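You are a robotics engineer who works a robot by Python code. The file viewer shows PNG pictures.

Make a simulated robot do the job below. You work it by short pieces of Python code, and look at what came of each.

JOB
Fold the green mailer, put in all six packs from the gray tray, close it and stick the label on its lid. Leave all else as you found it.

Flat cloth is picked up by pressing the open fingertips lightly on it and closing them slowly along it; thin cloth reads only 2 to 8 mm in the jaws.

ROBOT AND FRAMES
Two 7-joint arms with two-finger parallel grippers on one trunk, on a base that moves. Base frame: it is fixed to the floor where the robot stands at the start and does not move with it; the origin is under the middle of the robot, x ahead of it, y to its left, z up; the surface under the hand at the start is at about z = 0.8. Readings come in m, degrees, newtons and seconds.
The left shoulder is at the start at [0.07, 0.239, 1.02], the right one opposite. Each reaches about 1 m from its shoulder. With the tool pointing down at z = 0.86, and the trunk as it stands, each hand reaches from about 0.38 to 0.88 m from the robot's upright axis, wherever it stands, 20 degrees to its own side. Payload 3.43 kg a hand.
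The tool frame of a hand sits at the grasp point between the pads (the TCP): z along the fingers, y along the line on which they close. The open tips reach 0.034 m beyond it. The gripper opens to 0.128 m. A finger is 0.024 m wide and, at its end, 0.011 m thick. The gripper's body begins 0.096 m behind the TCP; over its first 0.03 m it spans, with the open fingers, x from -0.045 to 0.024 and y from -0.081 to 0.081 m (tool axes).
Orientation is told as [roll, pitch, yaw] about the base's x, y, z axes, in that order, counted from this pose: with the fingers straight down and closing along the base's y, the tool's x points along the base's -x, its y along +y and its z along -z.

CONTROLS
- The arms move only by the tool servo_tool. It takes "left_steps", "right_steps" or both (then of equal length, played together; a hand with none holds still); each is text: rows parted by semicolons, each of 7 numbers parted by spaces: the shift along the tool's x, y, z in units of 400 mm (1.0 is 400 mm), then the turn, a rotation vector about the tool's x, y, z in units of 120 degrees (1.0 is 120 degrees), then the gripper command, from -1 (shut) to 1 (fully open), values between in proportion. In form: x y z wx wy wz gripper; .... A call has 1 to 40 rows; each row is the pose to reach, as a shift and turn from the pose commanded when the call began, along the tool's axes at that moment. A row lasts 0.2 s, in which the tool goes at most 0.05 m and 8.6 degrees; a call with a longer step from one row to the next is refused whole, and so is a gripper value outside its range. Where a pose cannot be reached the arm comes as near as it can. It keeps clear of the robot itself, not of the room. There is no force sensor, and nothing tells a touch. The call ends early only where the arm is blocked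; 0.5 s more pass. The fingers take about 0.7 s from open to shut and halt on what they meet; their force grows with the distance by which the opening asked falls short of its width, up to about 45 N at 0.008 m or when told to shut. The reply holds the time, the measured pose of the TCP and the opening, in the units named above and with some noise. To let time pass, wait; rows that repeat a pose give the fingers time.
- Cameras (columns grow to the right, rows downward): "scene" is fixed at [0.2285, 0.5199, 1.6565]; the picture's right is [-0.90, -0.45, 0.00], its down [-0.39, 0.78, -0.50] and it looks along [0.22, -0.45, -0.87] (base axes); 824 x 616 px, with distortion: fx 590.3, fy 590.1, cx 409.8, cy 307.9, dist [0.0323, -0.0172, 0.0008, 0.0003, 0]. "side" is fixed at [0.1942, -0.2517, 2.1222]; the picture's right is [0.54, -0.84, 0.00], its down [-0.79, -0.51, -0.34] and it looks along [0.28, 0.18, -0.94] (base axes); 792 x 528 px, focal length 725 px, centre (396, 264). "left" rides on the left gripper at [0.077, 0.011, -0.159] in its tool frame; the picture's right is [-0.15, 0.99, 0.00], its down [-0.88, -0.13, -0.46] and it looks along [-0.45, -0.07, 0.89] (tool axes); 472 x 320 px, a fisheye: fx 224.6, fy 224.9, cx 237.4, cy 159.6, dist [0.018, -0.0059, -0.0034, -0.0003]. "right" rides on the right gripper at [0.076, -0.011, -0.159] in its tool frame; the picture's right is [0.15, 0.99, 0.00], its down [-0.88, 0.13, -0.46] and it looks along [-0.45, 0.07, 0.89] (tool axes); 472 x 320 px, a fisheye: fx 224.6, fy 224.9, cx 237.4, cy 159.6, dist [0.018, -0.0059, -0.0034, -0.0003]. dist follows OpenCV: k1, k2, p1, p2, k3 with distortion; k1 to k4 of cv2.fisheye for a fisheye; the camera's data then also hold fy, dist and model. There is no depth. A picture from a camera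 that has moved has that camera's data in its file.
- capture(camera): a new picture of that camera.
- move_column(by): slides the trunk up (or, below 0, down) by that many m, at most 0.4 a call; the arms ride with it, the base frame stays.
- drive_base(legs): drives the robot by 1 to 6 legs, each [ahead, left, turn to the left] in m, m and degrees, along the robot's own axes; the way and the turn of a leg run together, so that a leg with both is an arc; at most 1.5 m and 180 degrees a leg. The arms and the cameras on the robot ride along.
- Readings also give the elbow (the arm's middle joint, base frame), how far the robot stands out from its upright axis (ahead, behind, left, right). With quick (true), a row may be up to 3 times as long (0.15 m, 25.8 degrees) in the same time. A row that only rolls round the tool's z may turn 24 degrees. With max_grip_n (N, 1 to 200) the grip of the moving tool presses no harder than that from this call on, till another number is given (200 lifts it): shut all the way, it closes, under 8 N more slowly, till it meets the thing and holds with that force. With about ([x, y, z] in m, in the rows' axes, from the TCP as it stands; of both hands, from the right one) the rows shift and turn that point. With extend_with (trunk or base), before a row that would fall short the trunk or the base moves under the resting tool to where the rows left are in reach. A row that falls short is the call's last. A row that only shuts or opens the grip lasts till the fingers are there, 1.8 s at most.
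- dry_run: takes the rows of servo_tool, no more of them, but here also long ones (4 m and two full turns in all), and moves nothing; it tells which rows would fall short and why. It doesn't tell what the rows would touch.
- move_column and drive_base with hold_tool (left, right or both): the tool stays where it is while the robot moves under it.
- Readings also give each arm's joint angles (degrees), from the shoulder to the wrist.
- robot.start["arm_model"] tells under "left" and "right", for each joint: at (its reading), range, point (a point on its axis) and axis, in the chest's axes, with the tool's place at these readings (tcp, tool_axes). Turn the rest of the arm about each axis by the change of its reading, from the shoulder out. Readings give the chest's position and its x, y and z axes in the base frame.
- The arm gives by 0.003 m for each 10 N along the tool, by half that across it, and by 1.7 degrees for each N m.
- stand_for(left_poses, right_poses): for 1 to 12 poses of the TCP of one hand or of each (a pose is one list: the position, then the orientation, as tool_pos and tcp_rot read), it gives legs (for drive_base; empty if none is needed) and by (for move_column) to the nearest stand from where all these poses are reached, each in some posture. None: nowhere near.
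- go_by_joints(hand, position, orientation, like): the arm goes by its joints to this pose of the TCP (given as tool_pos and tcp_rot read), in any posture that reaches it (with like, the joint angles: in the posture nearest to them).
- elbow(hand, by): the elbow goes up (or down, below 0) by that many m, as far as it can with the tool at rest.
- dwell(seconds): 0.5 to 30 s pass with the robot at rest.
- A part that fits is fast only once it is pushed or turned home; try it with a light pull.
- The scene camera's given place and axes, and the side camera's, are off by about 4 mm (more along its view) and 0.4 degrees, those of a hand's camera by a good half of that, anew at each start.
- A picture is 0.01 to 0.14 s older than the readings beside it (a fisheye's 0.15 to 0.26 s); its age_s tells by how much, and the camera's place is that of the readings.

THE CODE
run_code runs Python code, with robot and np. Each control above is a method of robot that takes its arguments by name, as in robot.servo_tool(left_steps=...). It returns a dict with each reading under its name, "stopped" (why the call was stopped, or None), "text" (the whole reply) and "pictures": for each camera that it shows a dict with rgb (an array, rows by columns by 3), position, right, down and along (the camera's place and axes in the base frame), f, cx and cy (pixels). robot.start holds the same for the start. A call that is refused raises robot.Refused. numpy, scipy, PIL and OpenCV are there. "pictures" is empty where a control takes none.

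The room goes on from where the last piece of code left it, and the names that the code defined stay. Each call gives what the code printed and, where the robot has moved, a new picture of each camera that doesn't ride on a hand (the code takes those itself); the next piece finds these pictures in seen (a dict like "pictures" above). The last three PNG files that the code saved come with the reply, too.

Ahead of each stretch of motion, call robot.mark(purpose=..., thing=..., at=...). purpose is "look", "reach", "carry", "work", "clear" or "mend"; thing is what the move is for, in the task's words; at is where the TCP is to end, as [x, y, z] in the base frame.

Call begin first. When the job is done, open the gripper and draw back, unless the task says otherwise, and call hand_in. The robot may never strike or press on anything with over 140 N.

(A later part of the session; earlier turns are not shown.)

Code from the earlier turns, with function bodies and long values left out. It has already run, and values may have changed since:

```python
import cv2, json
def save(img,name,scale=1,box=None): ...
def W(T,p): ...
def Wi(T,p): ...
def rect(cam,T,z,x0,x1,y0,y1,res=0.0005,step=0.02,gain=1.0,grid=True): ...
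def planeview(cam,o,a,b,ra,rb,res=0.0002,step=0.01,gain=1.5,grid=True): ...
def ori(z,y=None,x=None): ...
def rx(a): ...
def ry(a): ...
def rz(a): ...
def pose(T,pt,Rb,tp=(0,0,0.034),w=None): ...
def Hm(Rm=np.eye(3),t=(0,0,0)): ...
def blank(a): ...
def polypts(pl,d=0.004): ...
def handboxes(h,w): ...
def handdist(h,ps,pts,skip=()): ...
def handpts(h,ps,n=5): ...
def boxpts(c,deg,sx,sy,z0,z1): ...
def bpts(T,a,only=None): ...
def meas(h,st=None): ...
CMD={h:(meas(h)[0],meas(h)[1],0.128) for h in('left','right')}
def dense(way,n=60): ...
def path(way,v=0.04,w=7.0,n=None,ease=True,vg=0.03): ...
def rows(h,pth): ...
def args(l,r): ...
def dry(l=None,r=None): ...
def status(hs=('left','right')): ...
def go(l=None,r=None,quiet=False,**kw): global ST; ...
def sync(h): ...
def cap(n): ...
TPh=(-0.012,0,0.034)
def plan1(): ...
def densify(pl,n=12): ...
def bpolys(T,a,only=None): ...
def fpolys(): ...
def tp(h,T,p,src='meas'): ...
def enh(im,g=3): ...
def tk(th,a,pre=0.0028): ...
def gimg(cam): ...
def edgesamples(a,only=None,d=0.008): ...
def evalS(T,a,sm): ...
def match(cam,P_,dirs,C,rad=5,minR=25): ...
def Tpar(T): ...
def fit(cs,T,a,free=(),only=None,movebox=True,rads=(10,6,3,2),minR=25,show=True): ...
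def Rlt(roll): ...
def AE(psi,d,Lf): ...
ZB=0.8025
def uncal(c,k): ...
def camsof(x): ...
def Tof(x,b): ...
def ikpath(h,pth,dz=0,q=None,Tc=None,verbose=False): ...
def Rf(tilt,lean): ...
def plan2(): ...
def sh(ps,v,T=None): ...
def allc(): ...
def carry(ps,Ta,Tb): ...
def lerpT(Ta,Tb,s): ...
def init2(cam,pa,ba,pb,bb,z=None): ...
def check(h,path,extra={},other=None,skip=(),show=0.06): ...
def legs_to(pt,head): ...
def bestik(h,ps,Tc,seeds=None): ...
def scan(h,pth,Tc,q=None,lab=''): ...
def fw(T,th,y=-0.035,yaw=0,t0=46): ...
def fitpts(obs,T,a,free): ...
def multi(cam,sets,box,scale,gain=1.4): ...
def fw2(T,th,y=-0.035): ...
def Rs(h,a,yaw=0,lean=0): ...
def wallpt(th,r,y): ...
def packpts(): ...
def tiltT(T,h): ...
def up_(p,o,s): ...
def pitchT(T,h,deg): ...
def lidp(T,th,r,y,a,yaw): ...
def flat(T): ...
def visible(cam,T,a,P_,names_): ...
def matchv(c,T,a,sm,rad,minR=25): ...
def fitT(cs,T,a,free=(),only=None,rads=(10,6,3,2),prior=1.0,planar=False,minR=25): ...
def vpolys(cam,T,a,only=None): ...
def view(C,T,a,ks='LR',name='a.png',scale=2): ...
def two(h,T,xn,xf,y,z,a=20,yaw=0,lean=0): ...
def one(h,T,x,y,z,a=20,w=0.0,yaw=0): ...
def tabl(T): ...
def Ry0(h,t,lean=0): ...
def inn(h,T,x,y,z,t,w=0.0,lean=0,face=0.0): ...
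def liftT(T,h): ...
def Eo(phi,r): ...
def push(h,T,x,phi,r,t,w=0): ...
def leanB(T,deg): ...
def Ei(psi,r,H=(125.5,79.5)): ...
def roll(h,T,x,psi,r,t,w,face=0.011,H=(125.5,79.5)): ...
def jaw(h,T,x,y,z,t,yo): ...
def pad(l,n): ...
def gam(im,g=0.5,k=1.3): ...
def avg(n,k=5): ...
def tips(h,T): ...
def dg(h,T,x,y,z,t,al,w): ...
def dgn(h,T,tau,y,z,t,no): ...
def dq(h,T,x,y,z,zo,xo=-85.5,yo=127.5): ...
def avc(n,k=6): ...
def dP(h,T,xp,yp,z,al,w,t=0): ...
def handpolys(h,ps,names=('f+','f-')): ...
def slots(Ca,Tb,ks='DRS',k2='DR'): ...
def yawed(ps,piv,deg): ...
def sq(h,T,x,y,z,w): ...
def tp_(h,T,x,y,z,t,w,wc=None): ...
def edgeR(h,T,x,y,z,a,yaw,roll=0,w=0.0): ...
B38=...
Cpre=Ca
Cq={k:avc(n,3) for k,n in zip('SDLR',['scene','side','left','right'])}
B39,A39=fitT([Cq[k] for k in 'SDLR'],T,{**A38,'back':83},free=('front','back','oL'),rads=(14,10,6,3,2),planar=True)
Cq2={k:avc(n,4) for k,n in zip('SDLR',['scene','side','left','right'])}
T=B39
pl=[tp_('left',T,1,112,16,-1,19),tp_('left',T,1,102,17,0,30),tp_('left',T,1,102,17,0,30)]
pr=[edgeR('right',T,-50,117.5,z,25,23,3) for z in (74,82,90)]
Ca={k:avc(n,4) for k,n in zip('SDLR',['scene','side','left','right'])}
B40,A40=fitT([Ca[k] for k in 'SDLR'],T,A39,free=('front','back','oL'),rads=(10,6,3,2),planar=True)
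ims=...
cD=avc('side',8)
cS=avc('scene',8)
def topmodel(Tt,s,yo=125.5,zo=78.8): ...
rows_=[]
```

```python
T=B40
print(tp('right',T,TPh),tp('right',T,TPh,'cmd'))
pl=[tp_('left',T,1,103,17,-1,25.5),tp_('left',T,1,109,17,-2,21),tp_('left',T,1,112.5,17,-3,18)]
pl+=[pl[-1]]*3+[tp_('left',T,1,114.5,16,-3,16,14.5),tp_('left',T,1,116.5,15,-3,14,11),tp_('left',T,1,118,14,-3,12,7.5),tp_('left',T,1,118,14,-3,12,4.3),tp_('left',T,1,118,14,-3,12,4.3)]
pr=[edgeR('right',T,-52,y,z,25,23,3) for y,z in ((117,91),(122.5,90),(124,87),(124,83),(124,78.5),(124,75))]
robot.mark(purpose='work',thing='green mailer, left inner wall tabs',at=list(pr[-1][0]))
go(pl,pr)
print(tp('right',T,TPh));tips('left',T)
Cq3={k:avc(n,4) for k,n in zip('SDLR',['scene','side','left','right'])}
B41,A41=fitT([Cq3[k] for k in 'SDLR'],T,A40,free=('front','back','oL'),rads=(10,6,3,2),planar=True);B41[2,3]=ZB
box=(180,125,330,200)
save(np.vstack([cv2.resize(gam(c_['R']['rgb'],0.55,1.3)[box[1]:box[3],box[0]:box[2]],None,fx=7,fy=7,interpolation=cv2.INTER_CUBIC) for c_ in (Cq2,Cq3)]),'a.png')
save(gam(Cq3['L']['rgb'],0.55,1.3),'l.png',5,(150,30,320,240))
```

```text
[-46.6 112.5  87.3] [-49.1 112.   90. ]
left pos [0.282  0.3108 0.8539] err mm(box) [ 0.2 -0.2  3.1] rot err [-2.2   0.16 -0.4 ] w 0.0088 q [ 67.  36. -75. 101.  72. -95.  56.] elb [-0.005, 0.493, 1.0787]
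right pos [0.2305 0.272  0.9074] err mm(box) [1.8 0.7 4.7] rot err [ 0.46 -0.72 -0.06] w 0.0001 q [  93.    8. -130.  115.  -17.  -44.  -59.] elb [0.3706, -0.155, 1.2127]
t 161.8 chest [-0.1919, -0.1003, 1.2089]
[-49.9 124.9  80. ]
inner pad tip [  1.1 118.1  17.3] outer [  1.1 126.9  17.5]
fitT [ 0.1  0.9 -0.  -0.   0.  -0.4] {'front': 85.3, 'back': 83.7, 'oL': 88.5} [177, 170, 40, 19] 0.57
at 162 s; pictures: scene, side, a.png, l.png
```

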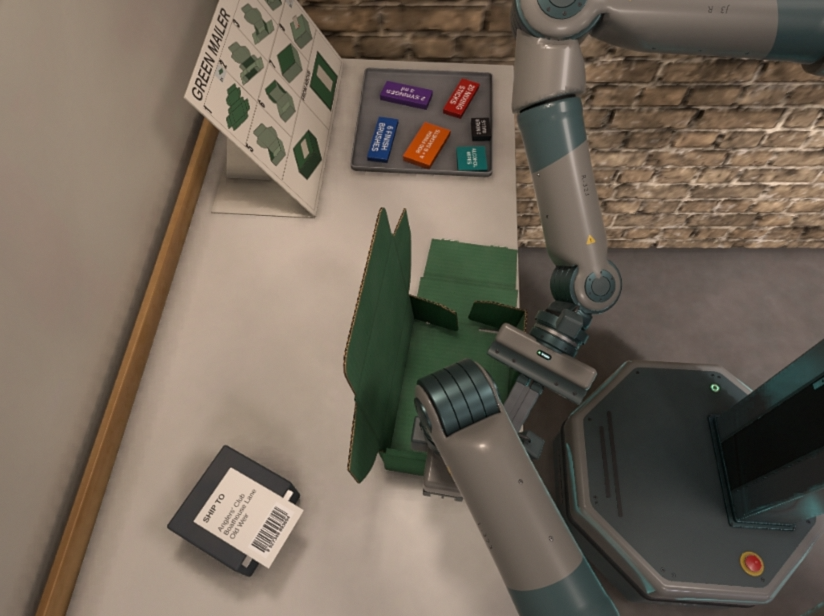

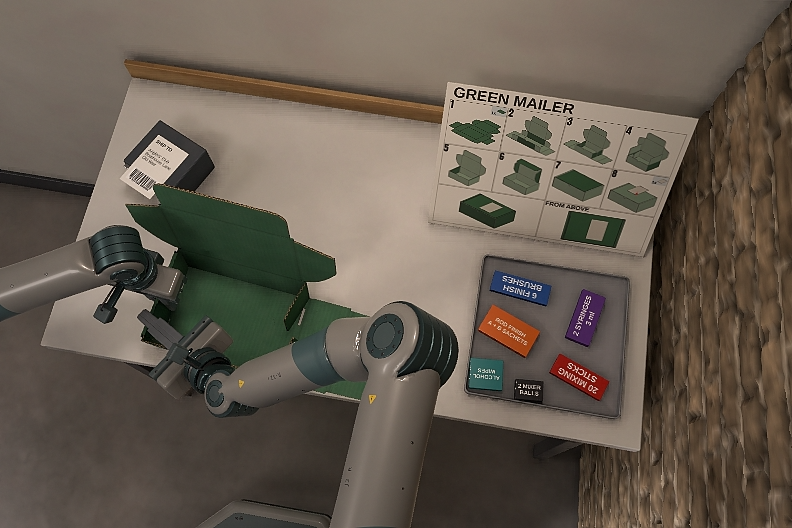

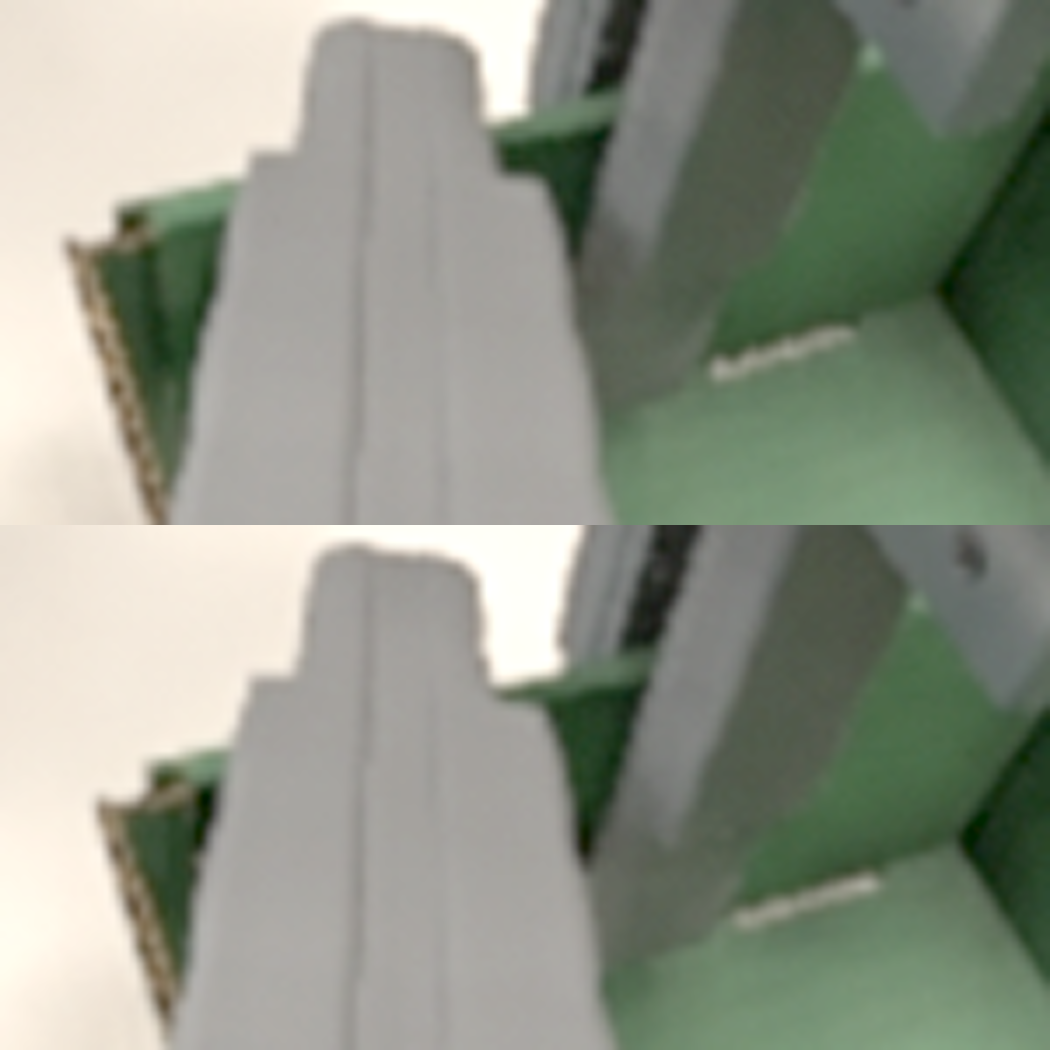

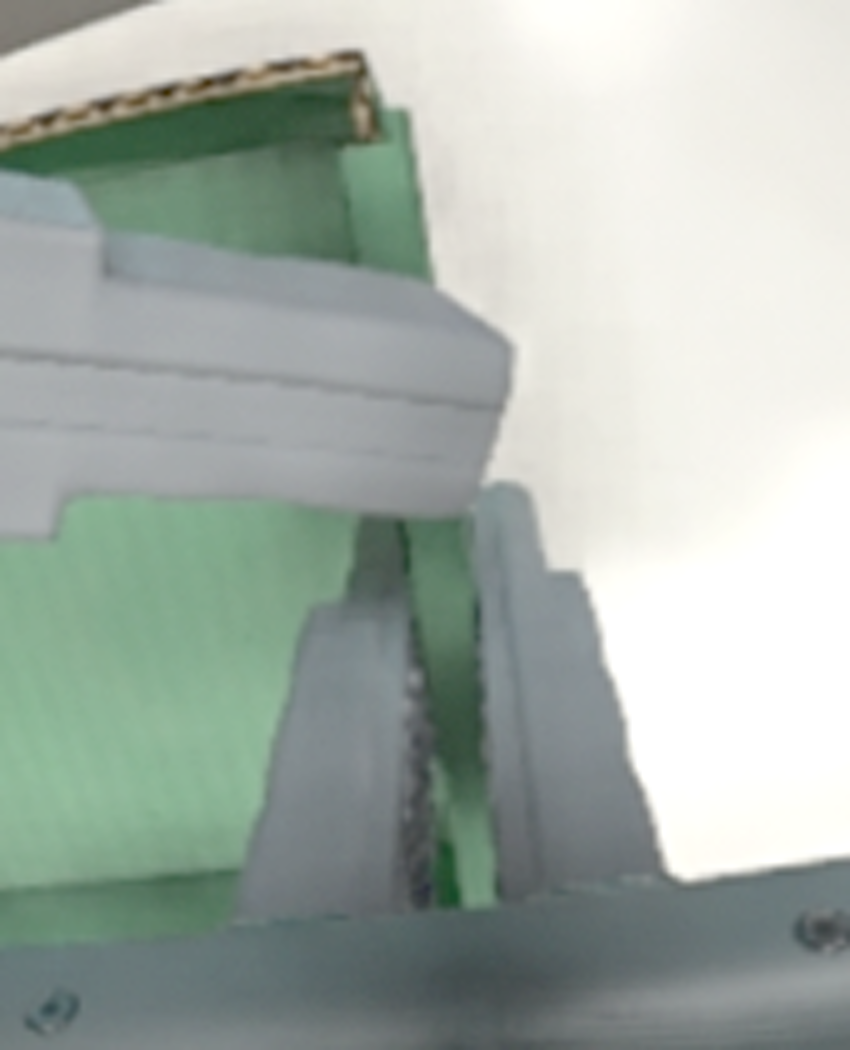

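```python
def thick(Tt,a,names,t=0.003):
    out=[];pn=blank(a)
    for n in names:
        P=pn[n];nrm=np.cross(P[1]-P[0],P[2]-P[1]);nrm/=np.linalg.norm(nrm)
        for sg in (1,-1):
            Q=P+sg*nrm*t/2+np.array([0,0,-0.0007]);Q=np.vstack([np.linspace(Q[i],Q[(i+1)%len(Q)],8,endpoint=False) for i in range(len(Q))]);out.append(W(Tt,Q))
    return out
a_={**A41,'oL':89.5,'sL':90,'iL':90,'feL':90,'beL':90}
sets=[thick(B41,a_,['front','feL']),thick(B41,a_,['oL']),thick(B41,a_,['sL','iL'])]
bR=(185,148,225,183);bL=(205,35,245,70)
z=16
save(np.vstack([np.hstack([multi(Cq3['R'],[],bR,z,2.2),multi(Cq3['R'],sets,bR,z,2.2)]),np.hstack([multi(Cq3['L'],[],bL,z,2.0),multi(Cq3['L'],sets,bL,z,2.0)])]),'a.png')
```

```text
at 162 s; pictures: a.png
```

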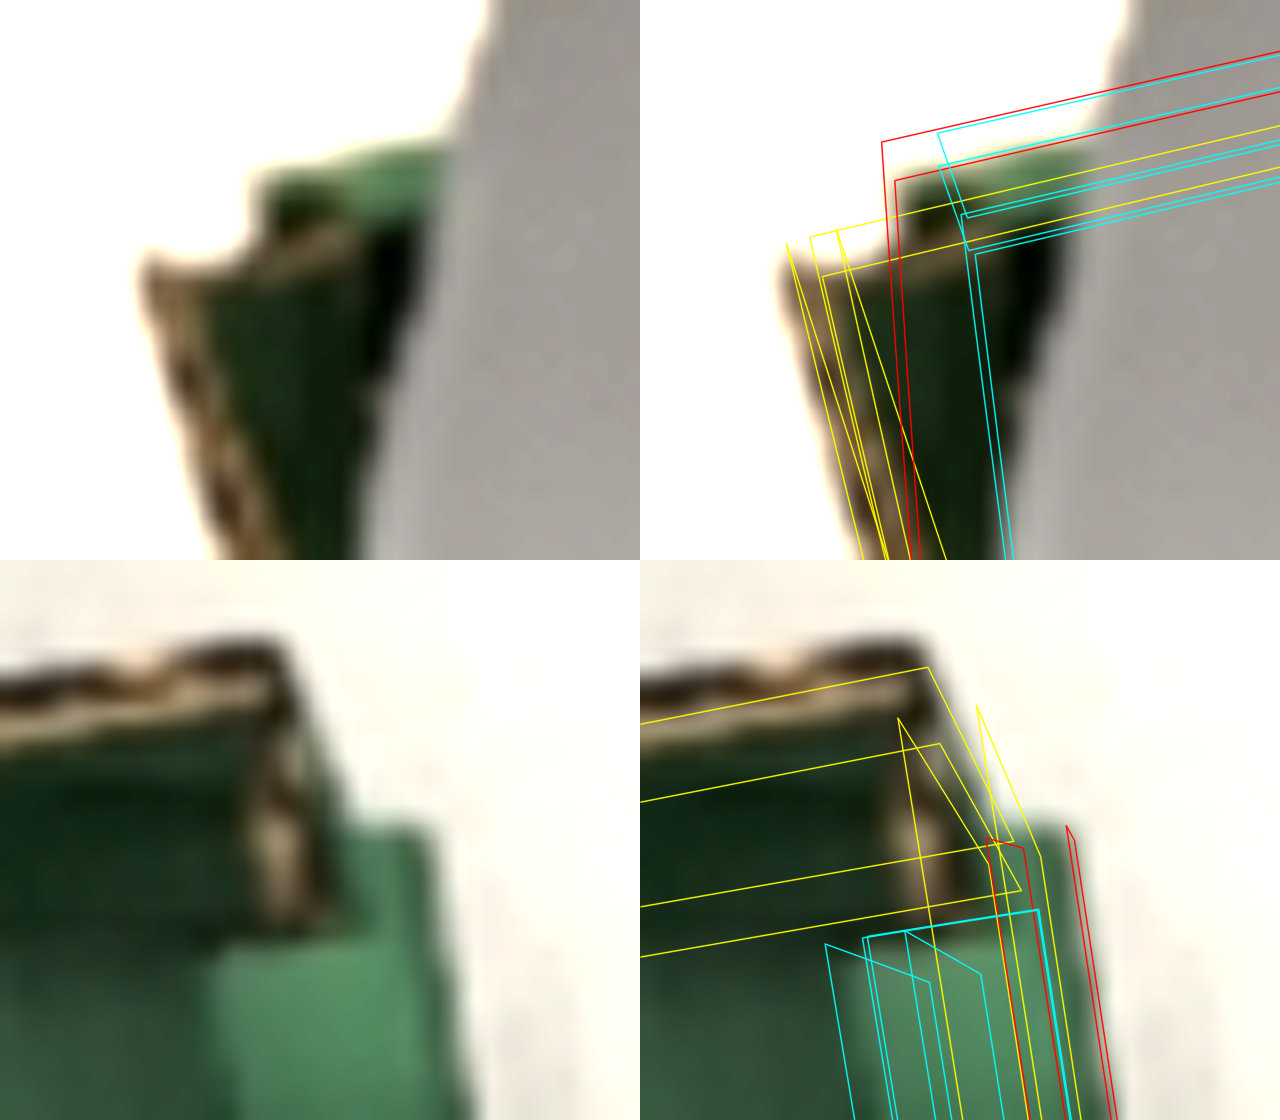

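```python
T=B41
a_={**A41,'feR':87,'beR':100}
B42,A42=fitT([Cq3[k] for k in 'SD'],T,a_,free=('feR','beR'),rads=(6,3,2),planar=True,prior=3)
pn=blank(A42);print(np.round(pn['feR']*1000),np.round(pn['beR']*1000))
def under(T,x,y,z,w,a=8,roll=1,yaw=0): return edgeR('right',T,x,y,z,a,yaw,roll,w/1000)
e=under(T,1.5,-104,84,72)
for sg in (1,-1): print(np.round(Wi(T,e[0]+e[1]@np.array([-.012,sg*.04,.034]))*1000,1))
w2=[CMD['right'],edgeR('right',T,-52,120,92,25,23,3),edgeR('right',T,-52,60,112,22,15,2,0.01),edgeR('right',T,-32,-50,110,14,4,1,0.045),under(T,-3,-98,96,70),e]
p2=path(w2,v=0.04,vg=0.025)
check('right',p2,bpts(T,A42,only=['lid','flR','front','beR','feR','back','oR','iR']),other=[CMD['left']])
ikpath('right',p2);print(len(p2),robot.dry_run(**args(None,p2))['text'])
```

```text
fitT [-0.  -0.4 -0.   0.   0.   0.1] {'feR': 87.8, 'beR': 100.1} [178, 168] 0.56
[[ -81. -123.    4.]
 [  -5. -126.   10.]
 [  -9. -126.   66.]
 [ -35. -125.   76.]
 [ -87. -123.   76.]] [[  82. -124.    4.]
 [   7. -110.   12.]
 [  13. -110.   68.]
 [  39. -114.   77.]
 [  90. -124.   76.]]
[  41.5 -104.1   83.3]
[ -38.5 -103.9   84.7]
right {'front': (0.0301, 'f-', 0), 'back': (0.0424, 'f+', 8), 'lid': (0.0424, 'f+', 8), 'feR': (0.0115, 'f-', 8), 'beR': (0.0075, 'f+', 8), 'flR': (0.038, 'f+u', 8), 'other': (0.0101, 'f+', 2)}
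right dz 0 err 0.0 margins [ 74.  31.  17.  25. 115.  72.  80.] elbow zmin 1.001 last q [ 48.  46. -71.  97. -32.  35. -92.]
9 every row is in reach
at 162 s; pictures: scene, side
```

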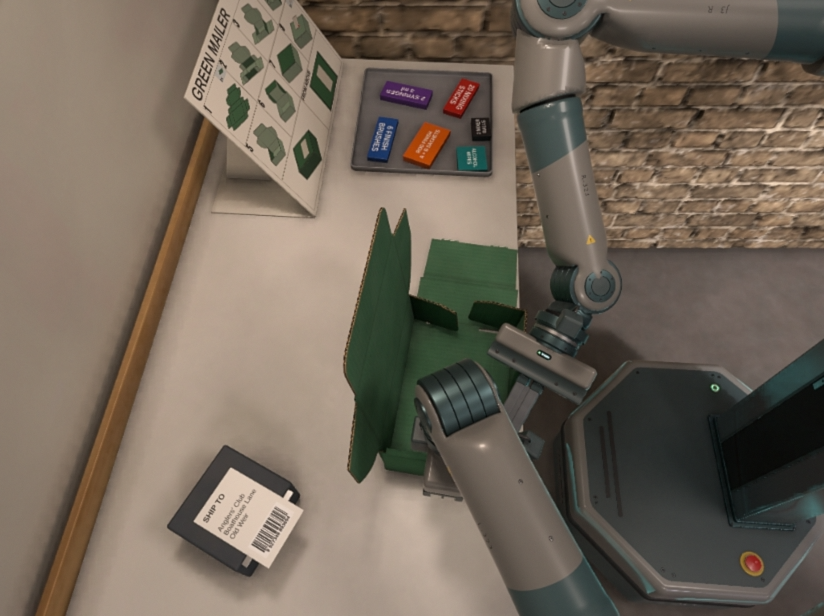

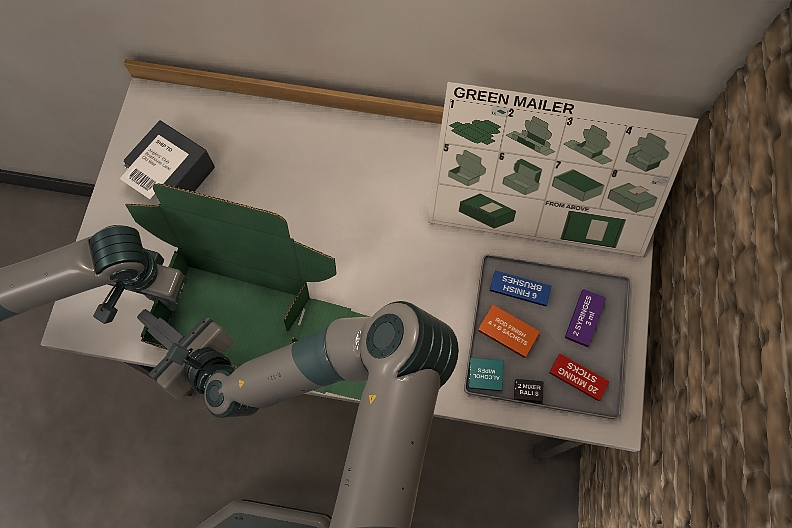

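```python
T=B42
e=under(T,1.5,-104,85,72,roll=-1)
w2=[CMD['right'],edgeR('right',T,-53,120,92,25,23,3),edgeR('right',T,-59,60,110,22,15,2,0.0),edgeR('right',T,-36,-50,110,14,4,1,0.04),under(T,-3,-98,97,70,roll=-1),e]
p2=path(w2,v=0.04,vg=0.025)
check('right',p2,{},other=[CMD['left']])
pl=[CMD['left']]*(len(p2)-2)+[tp_('left',T,1,112,17,-1,17),tp_('left',T,1,108,18,0,21)]
robot.mark(purpose='mend',thing='green mailer, right ears',at=list(e[0]))
go(pl,p2)
Ca={k:avc(n,3) for k,n in zip('SDLR',['scene','side','left','right'])}
B43,A43=fitT([Ca[k] for k in 'SDLR'],T,A42,free=('front','back','feR','beR'),rads=(10,6,3,2),planar=True);B43[2,3]=ZB
tips('left',B43);print(tp('right',B43,TPh))
slots(Ca,B43,'DLR','D')
view(Ca,B43,A43,'LR','v.png')
```

```text
right {'other': (0.0187, 'f+', 3)}
left pos [0.284  0.3088 0.8543] err mm(box) [ 0.7  0.5 -0.2] rot err [-0.1   0.    0.04] w 0.0208 q [ 68.  37. -76. 101.  73. -94.  56.] elb [-0.0063, 0.4892, 1.0806]
right pos [0.3628 0.0688 0.9037] err mm(box) [ 3.6  2.3 -0.4] rot err [-0.14  0.01 -0.23] w 0.072 q [ 42.  44. -62.  98. -42.  38. -86.] elb [0.2821, -0.4612, 0.9779]
t 165.6 chest [-0.1912, -0.1009, 1.2085]
fitT [ 0.5  1.9 -0.   0.2 -0.  -0. ] {'front': 85.1, 'back': 83.4, 'feR': 93.0, 'beR': 100.7} [184, 206, 77, 123] 0.45
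inner pad tip [  1.2 106.6  17.8] outer [  1.1 127.4  17.8]
[   4.7 -103.6   84.5]
at 166 s; pictures: scene, side, a.png, v.png
```

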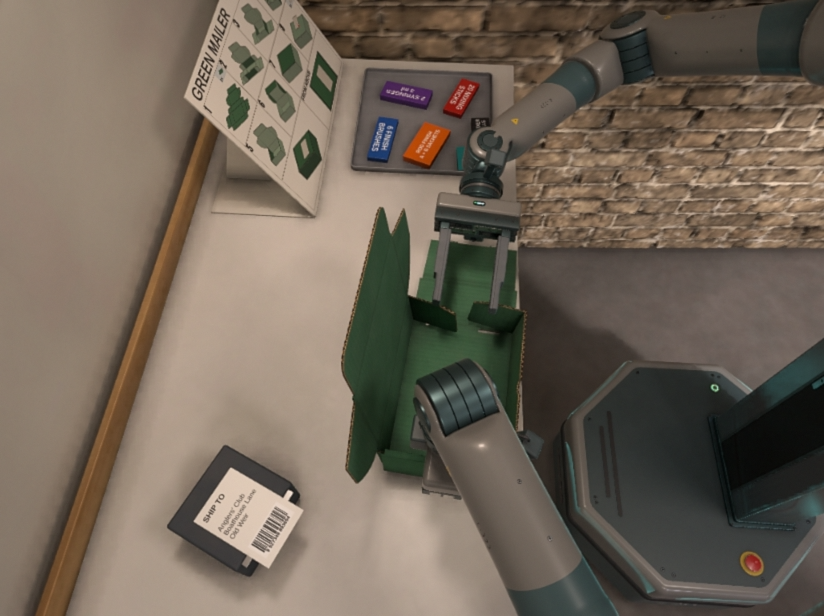

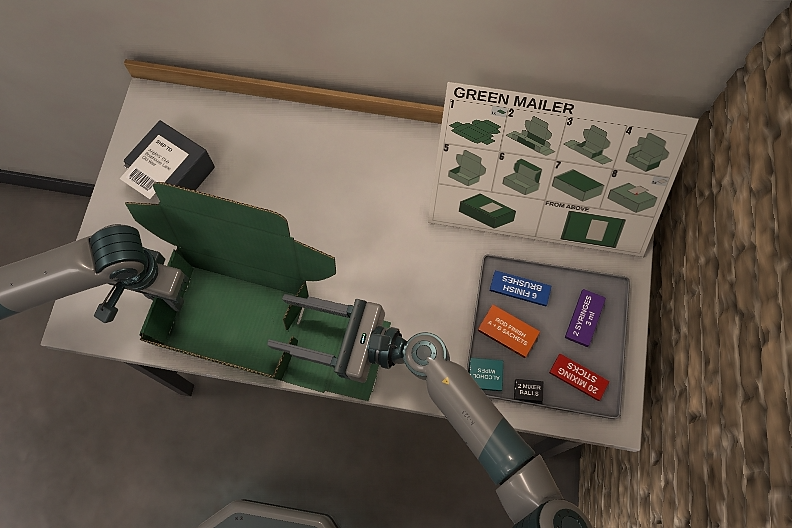

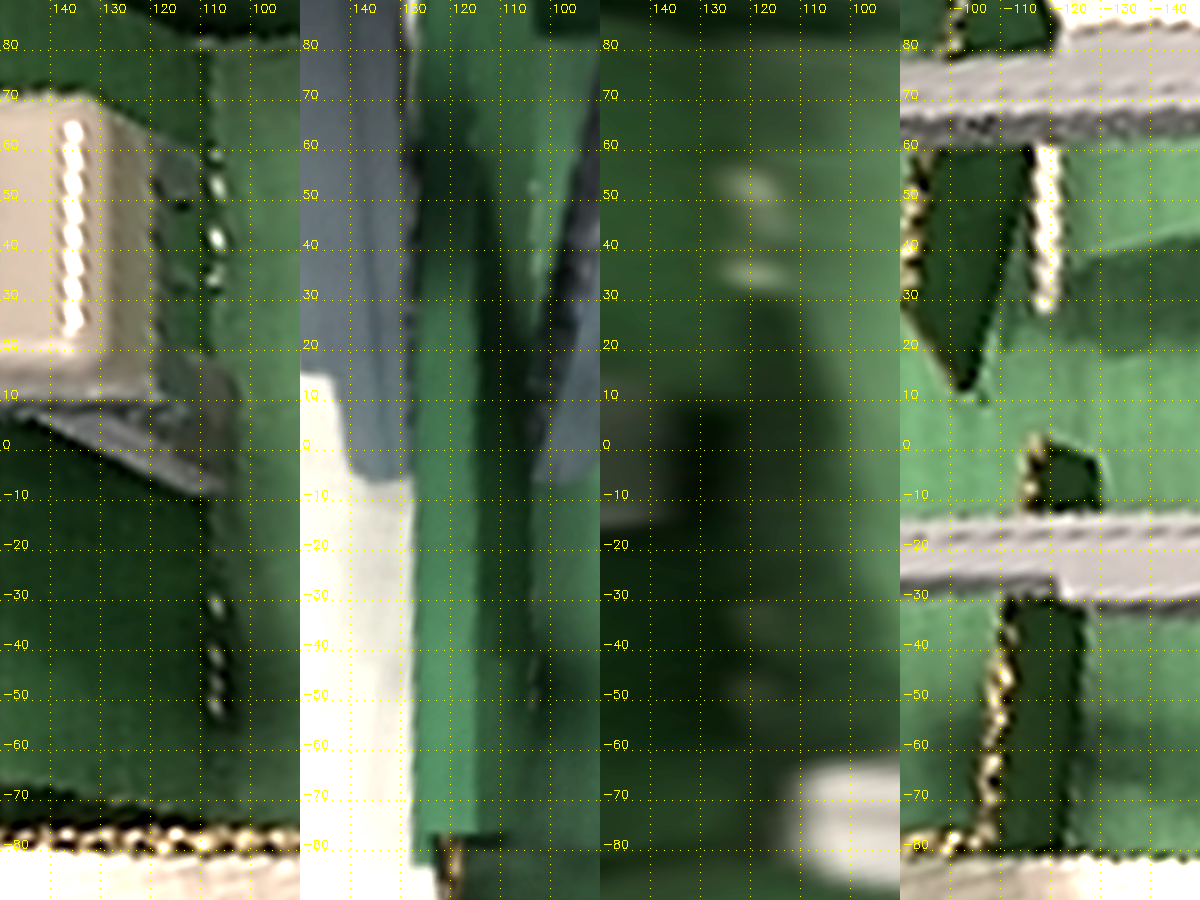

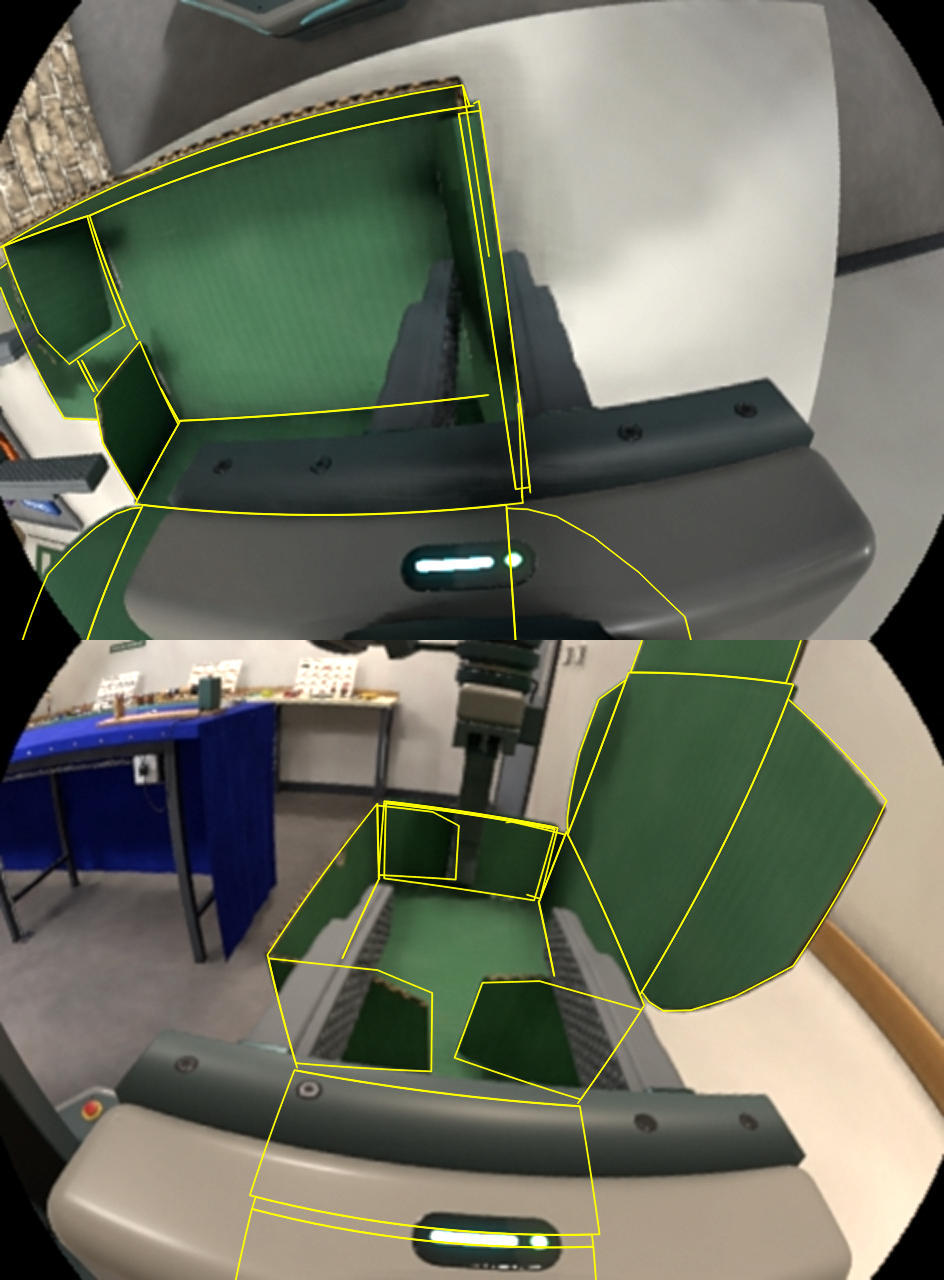

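```python
T=B42
pr=[under(T,0,-104,79,72,roll=-1),under(T,0,-104,75,72,roll=-1),under(T,-0.5,-104,73.2,66,roll=-1),under(T,-1,-104,72,61,roll=-1),under(T,-1.5,-104,71.2,57.5,roll=-1)]
robot.mark(purpose='work',thing='green mailer, front and back walls',at=list(pr[-1][0]))
go(None,pr)
Ca={k:avc(n,3) for k,n in zip('SDLR',['scene','side','left','right'])}
B44,A44=fitT([Ca[k] for k in 'SDLR'],B43,{**A43,'front':89,'back':89},free=('front','back','feR','beR'),rads=(14,10,6,3,2),planar=True);B44[2,3]=ZB
tips('left',B44);print(tp('right',B44,TPh))
view(Ca,B44,A44,'LR','v.png')
save(gam(Ca['R']['rgb'],0.5,1.4),'r.png',10,(175,65,295,145))
```

```text
left pos [0.2837 0.3092 0.8542] err mm(box) [ 0.5  0.9 -0.3] rot err [-0.1   0.    0.04] w 0.0208 q [ 68.  37. -76. 101.  73. -94.  56.] elb [-0.0063, 0.4892, 1.0806]
right pos [0.3595 0.067  0.8919] err mm(box) [2.9 1.6 1.6] rot err [-0.03 -0.1  -0.12] w 0.0576 q [ 41.  44. -61.  97. -42.  38. -88.] elb [0.2826, -0.4567, 0.9696]
t 167.0 chest [-0.1915, -0.101, 1.2085]
fitT [ 0.1  1.1  0.   0.7 -0.  -0. ] {'front': 85.1, 'back': 85.0, 'feR': 83.3, 'beR': 99.3} [178, 225, 72, 173] 0.54
inner pad tip [  0.9 105.9  17.7] outer [  0.9 126.7  17.7]
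[   1.  -105.4   72.8]
at 167 s; pictures: scene, side, v.png, r.png
```

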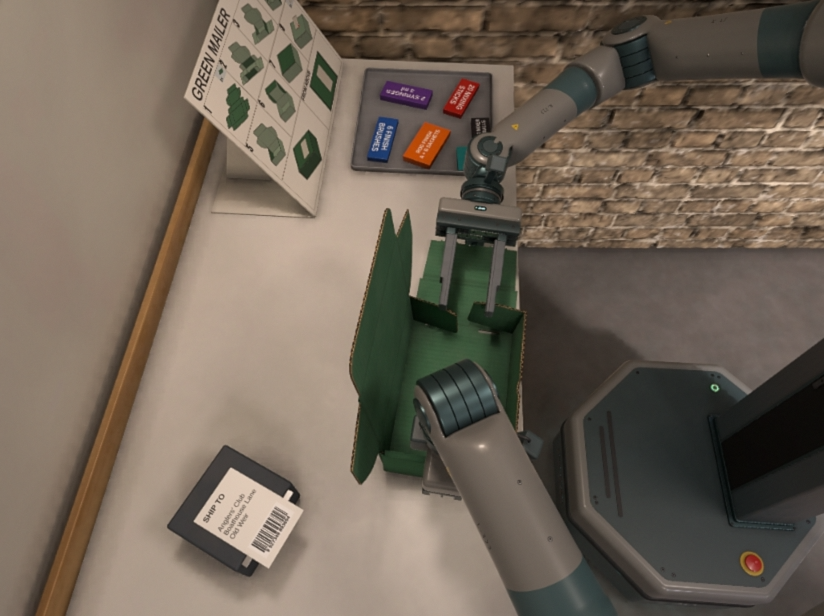

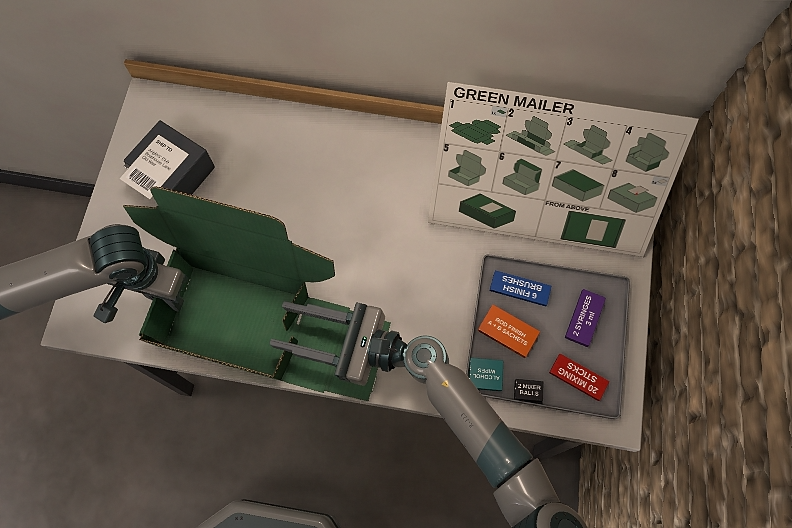

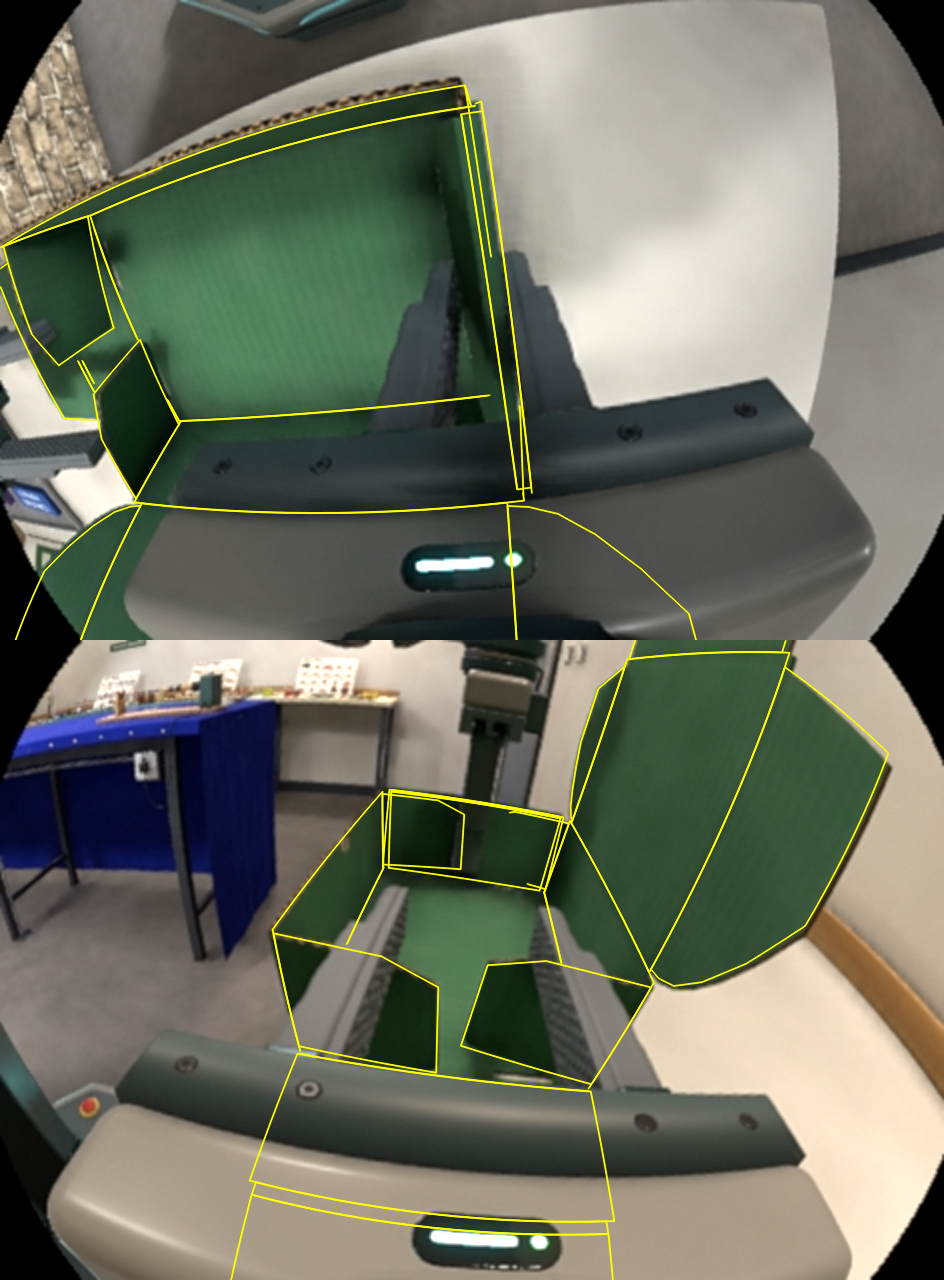

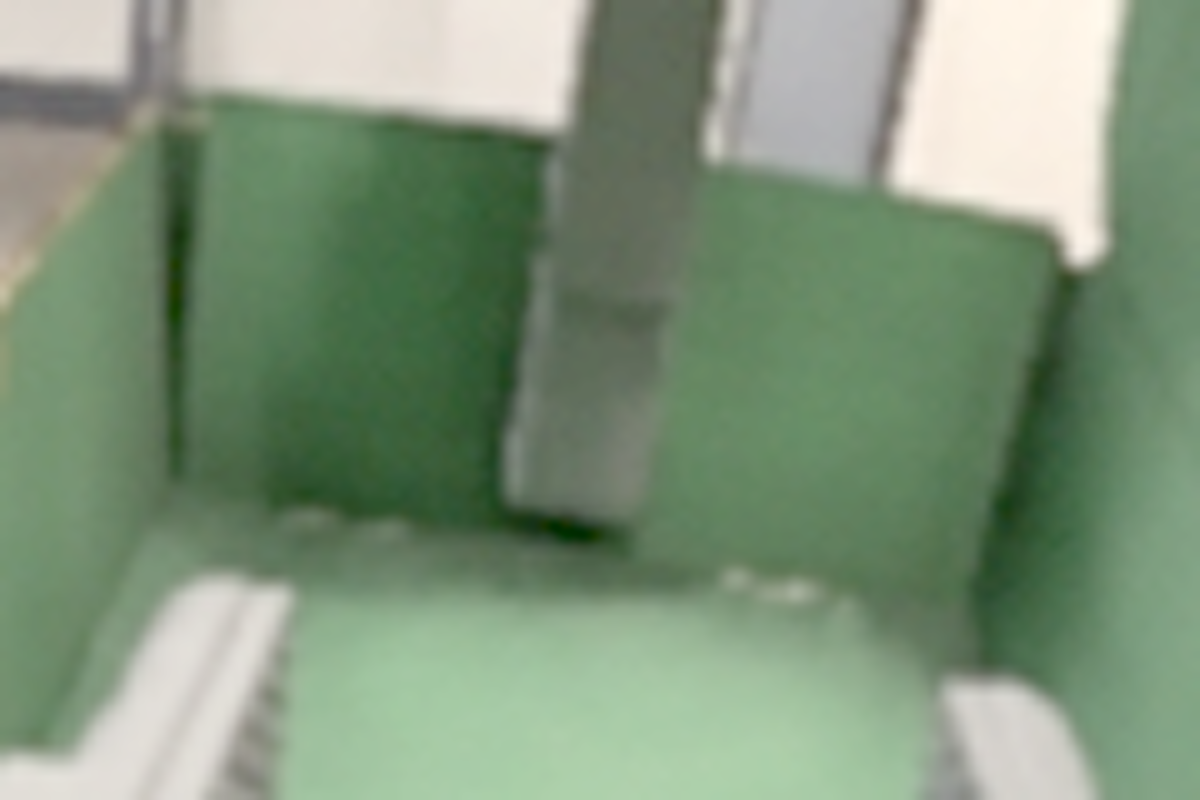

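```python
pr=[under(T,-1.5,-104,69.5,53,roll=-1),under(T,-1.5,-104,67.6,48,roll=-1)]
robot.mark(purpose='work',thing='green mailer, front and back walls',at=list(pr[-1][0]))
go(None,pr)
Ca={k:avc(n,3) for k,n in zip('SDLR',['scene','side','left','right'])}
B45,A45=fitT([Ca[k] for k in 'SDLR'],B44,{**A44,'front':88,'back':88,'feR':87},free=('front','back','feR','beR'),rads=(14,10,6,3,2),planar=True);B45[2,3]=ZB
tips('left',B45);print(tp('right',B45,TPh))
view(Ca,B45,A45,'LR','v.png')
save(gam(Ca['R']['rgb'],0.5,1.4),'r.png',10,(175,65,295,145))
```

```text
left pos [0.2836 0.3092 0.8544] err mm(box) [ 0.4  1.  -0.1] rot err [-0.1   0.    0.04] w 0.0209 q [ 68.  37. -76. 101.  73. -94.  56.] elb [-0.0063, 0.4892, 1.0806]
right pos [0.3599 0.0664 0.8896] err mm(box) [3.1 0.9 2.9] rot err [ 0.08 -0.16 -0.21] w 0.0481 q [ 41.  44. -61.  97. -42.  38. -88.] elb [0.279, -0.4626, 0.9696]
t 167.8 chest [-0.1903, -0.1012, 1.2088]
fitT [ 0.3  0.1  2.4  0.8  0.  -0. ] {'front': 86.3, 'back': 86.5, 'feR': 82.9, 'beR': 99.7} [170, 215, 76, 177] 0.62
inner pad tip [  0.5 105.8  17.9] outer [  0.5 126.7  17.9]
[   1.  -106.2   70.5]
at 168 s; pictures: scene, side, v.png, r.png
```

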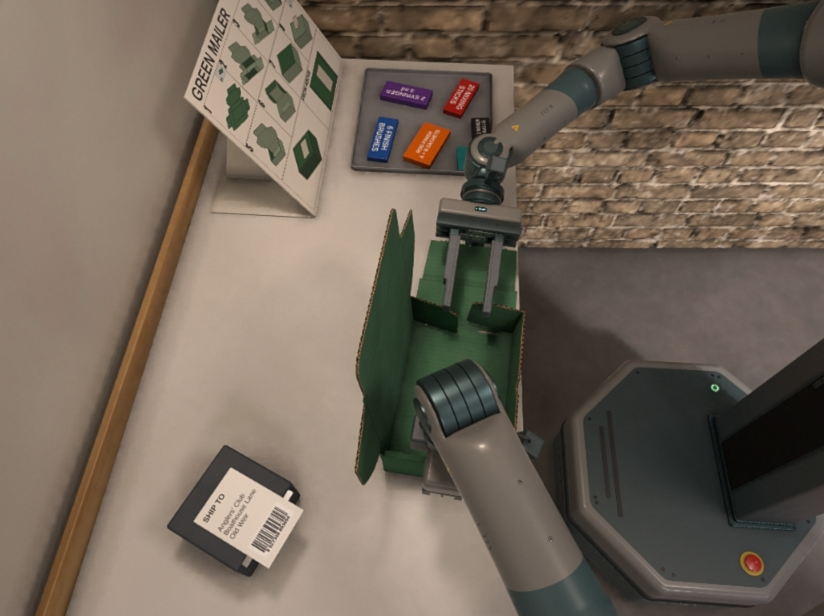

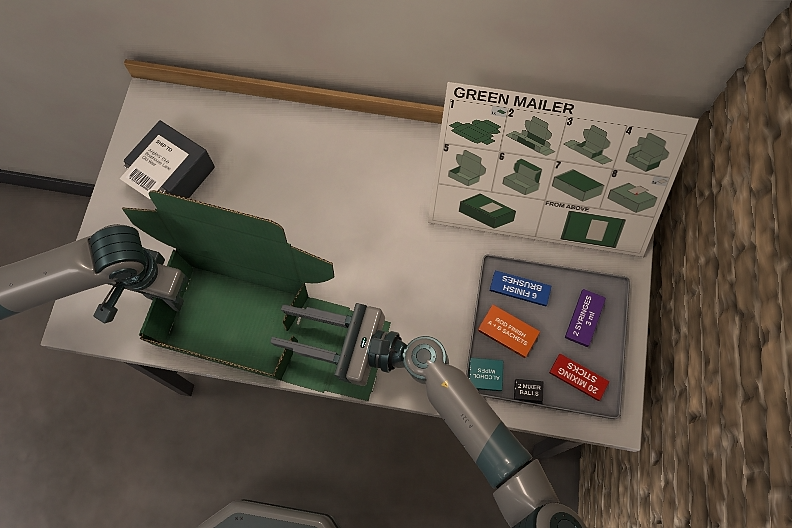

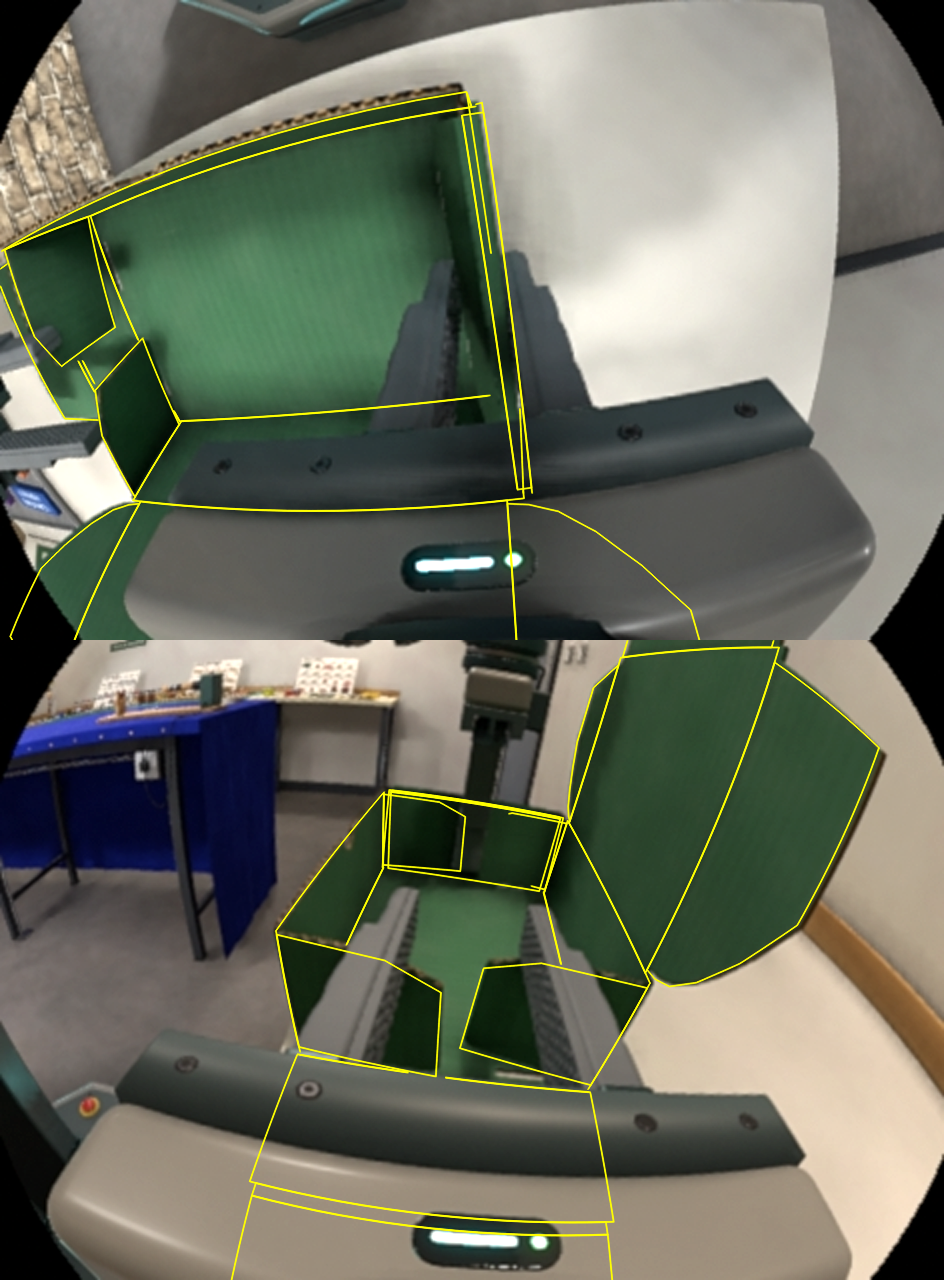

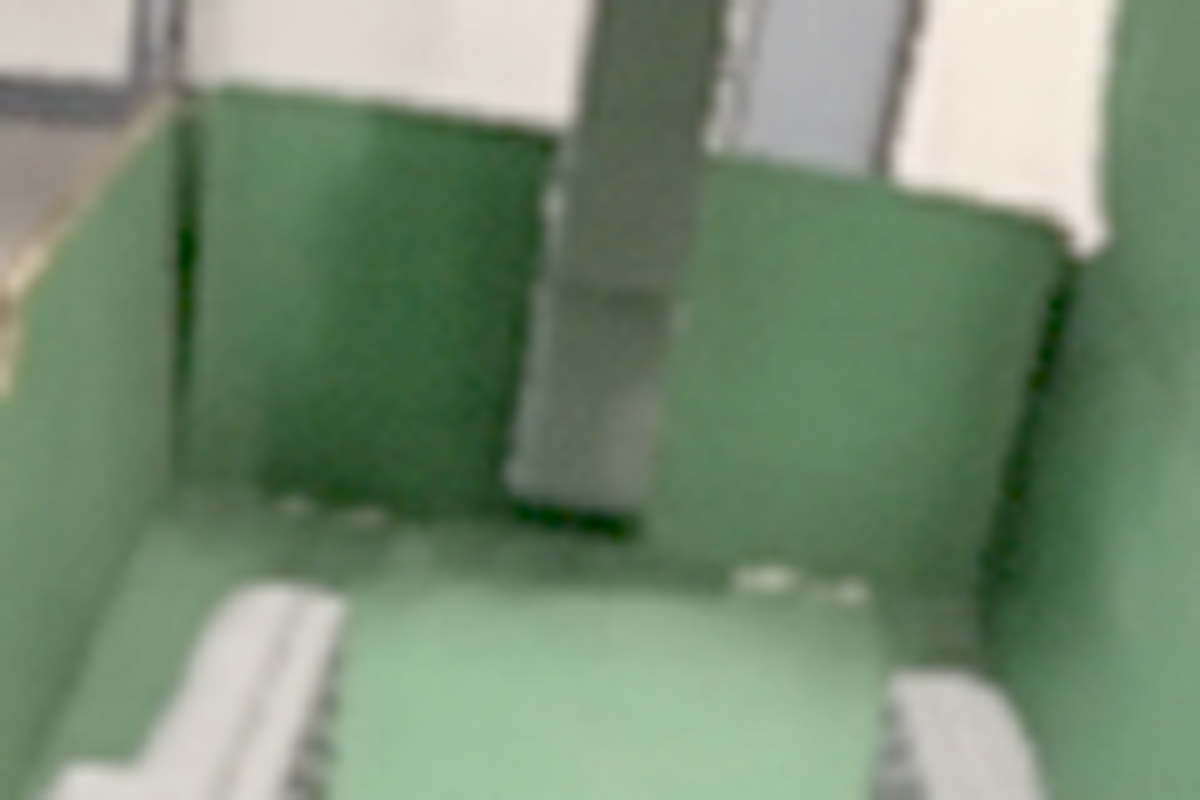

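```python
def pv(c,Tt,y):
    return planeview(c,W(Tt,np.array([0,y/1000,0])),Tt[:3,0],Tt[:3,2],(-0.03,0.09),(-0.012,0.03),res=0.0001,step=0.005,gain=2.2)
ims=[pv(Cq3['R'],B40,107.1),pv(Cq3['R'],B40,118.1)]
print(ims[0].shape)
save(np.vstack(ims),'a.png')
```

```text
(420, 1200, 3)
at 168 s; pictures: a.png
```

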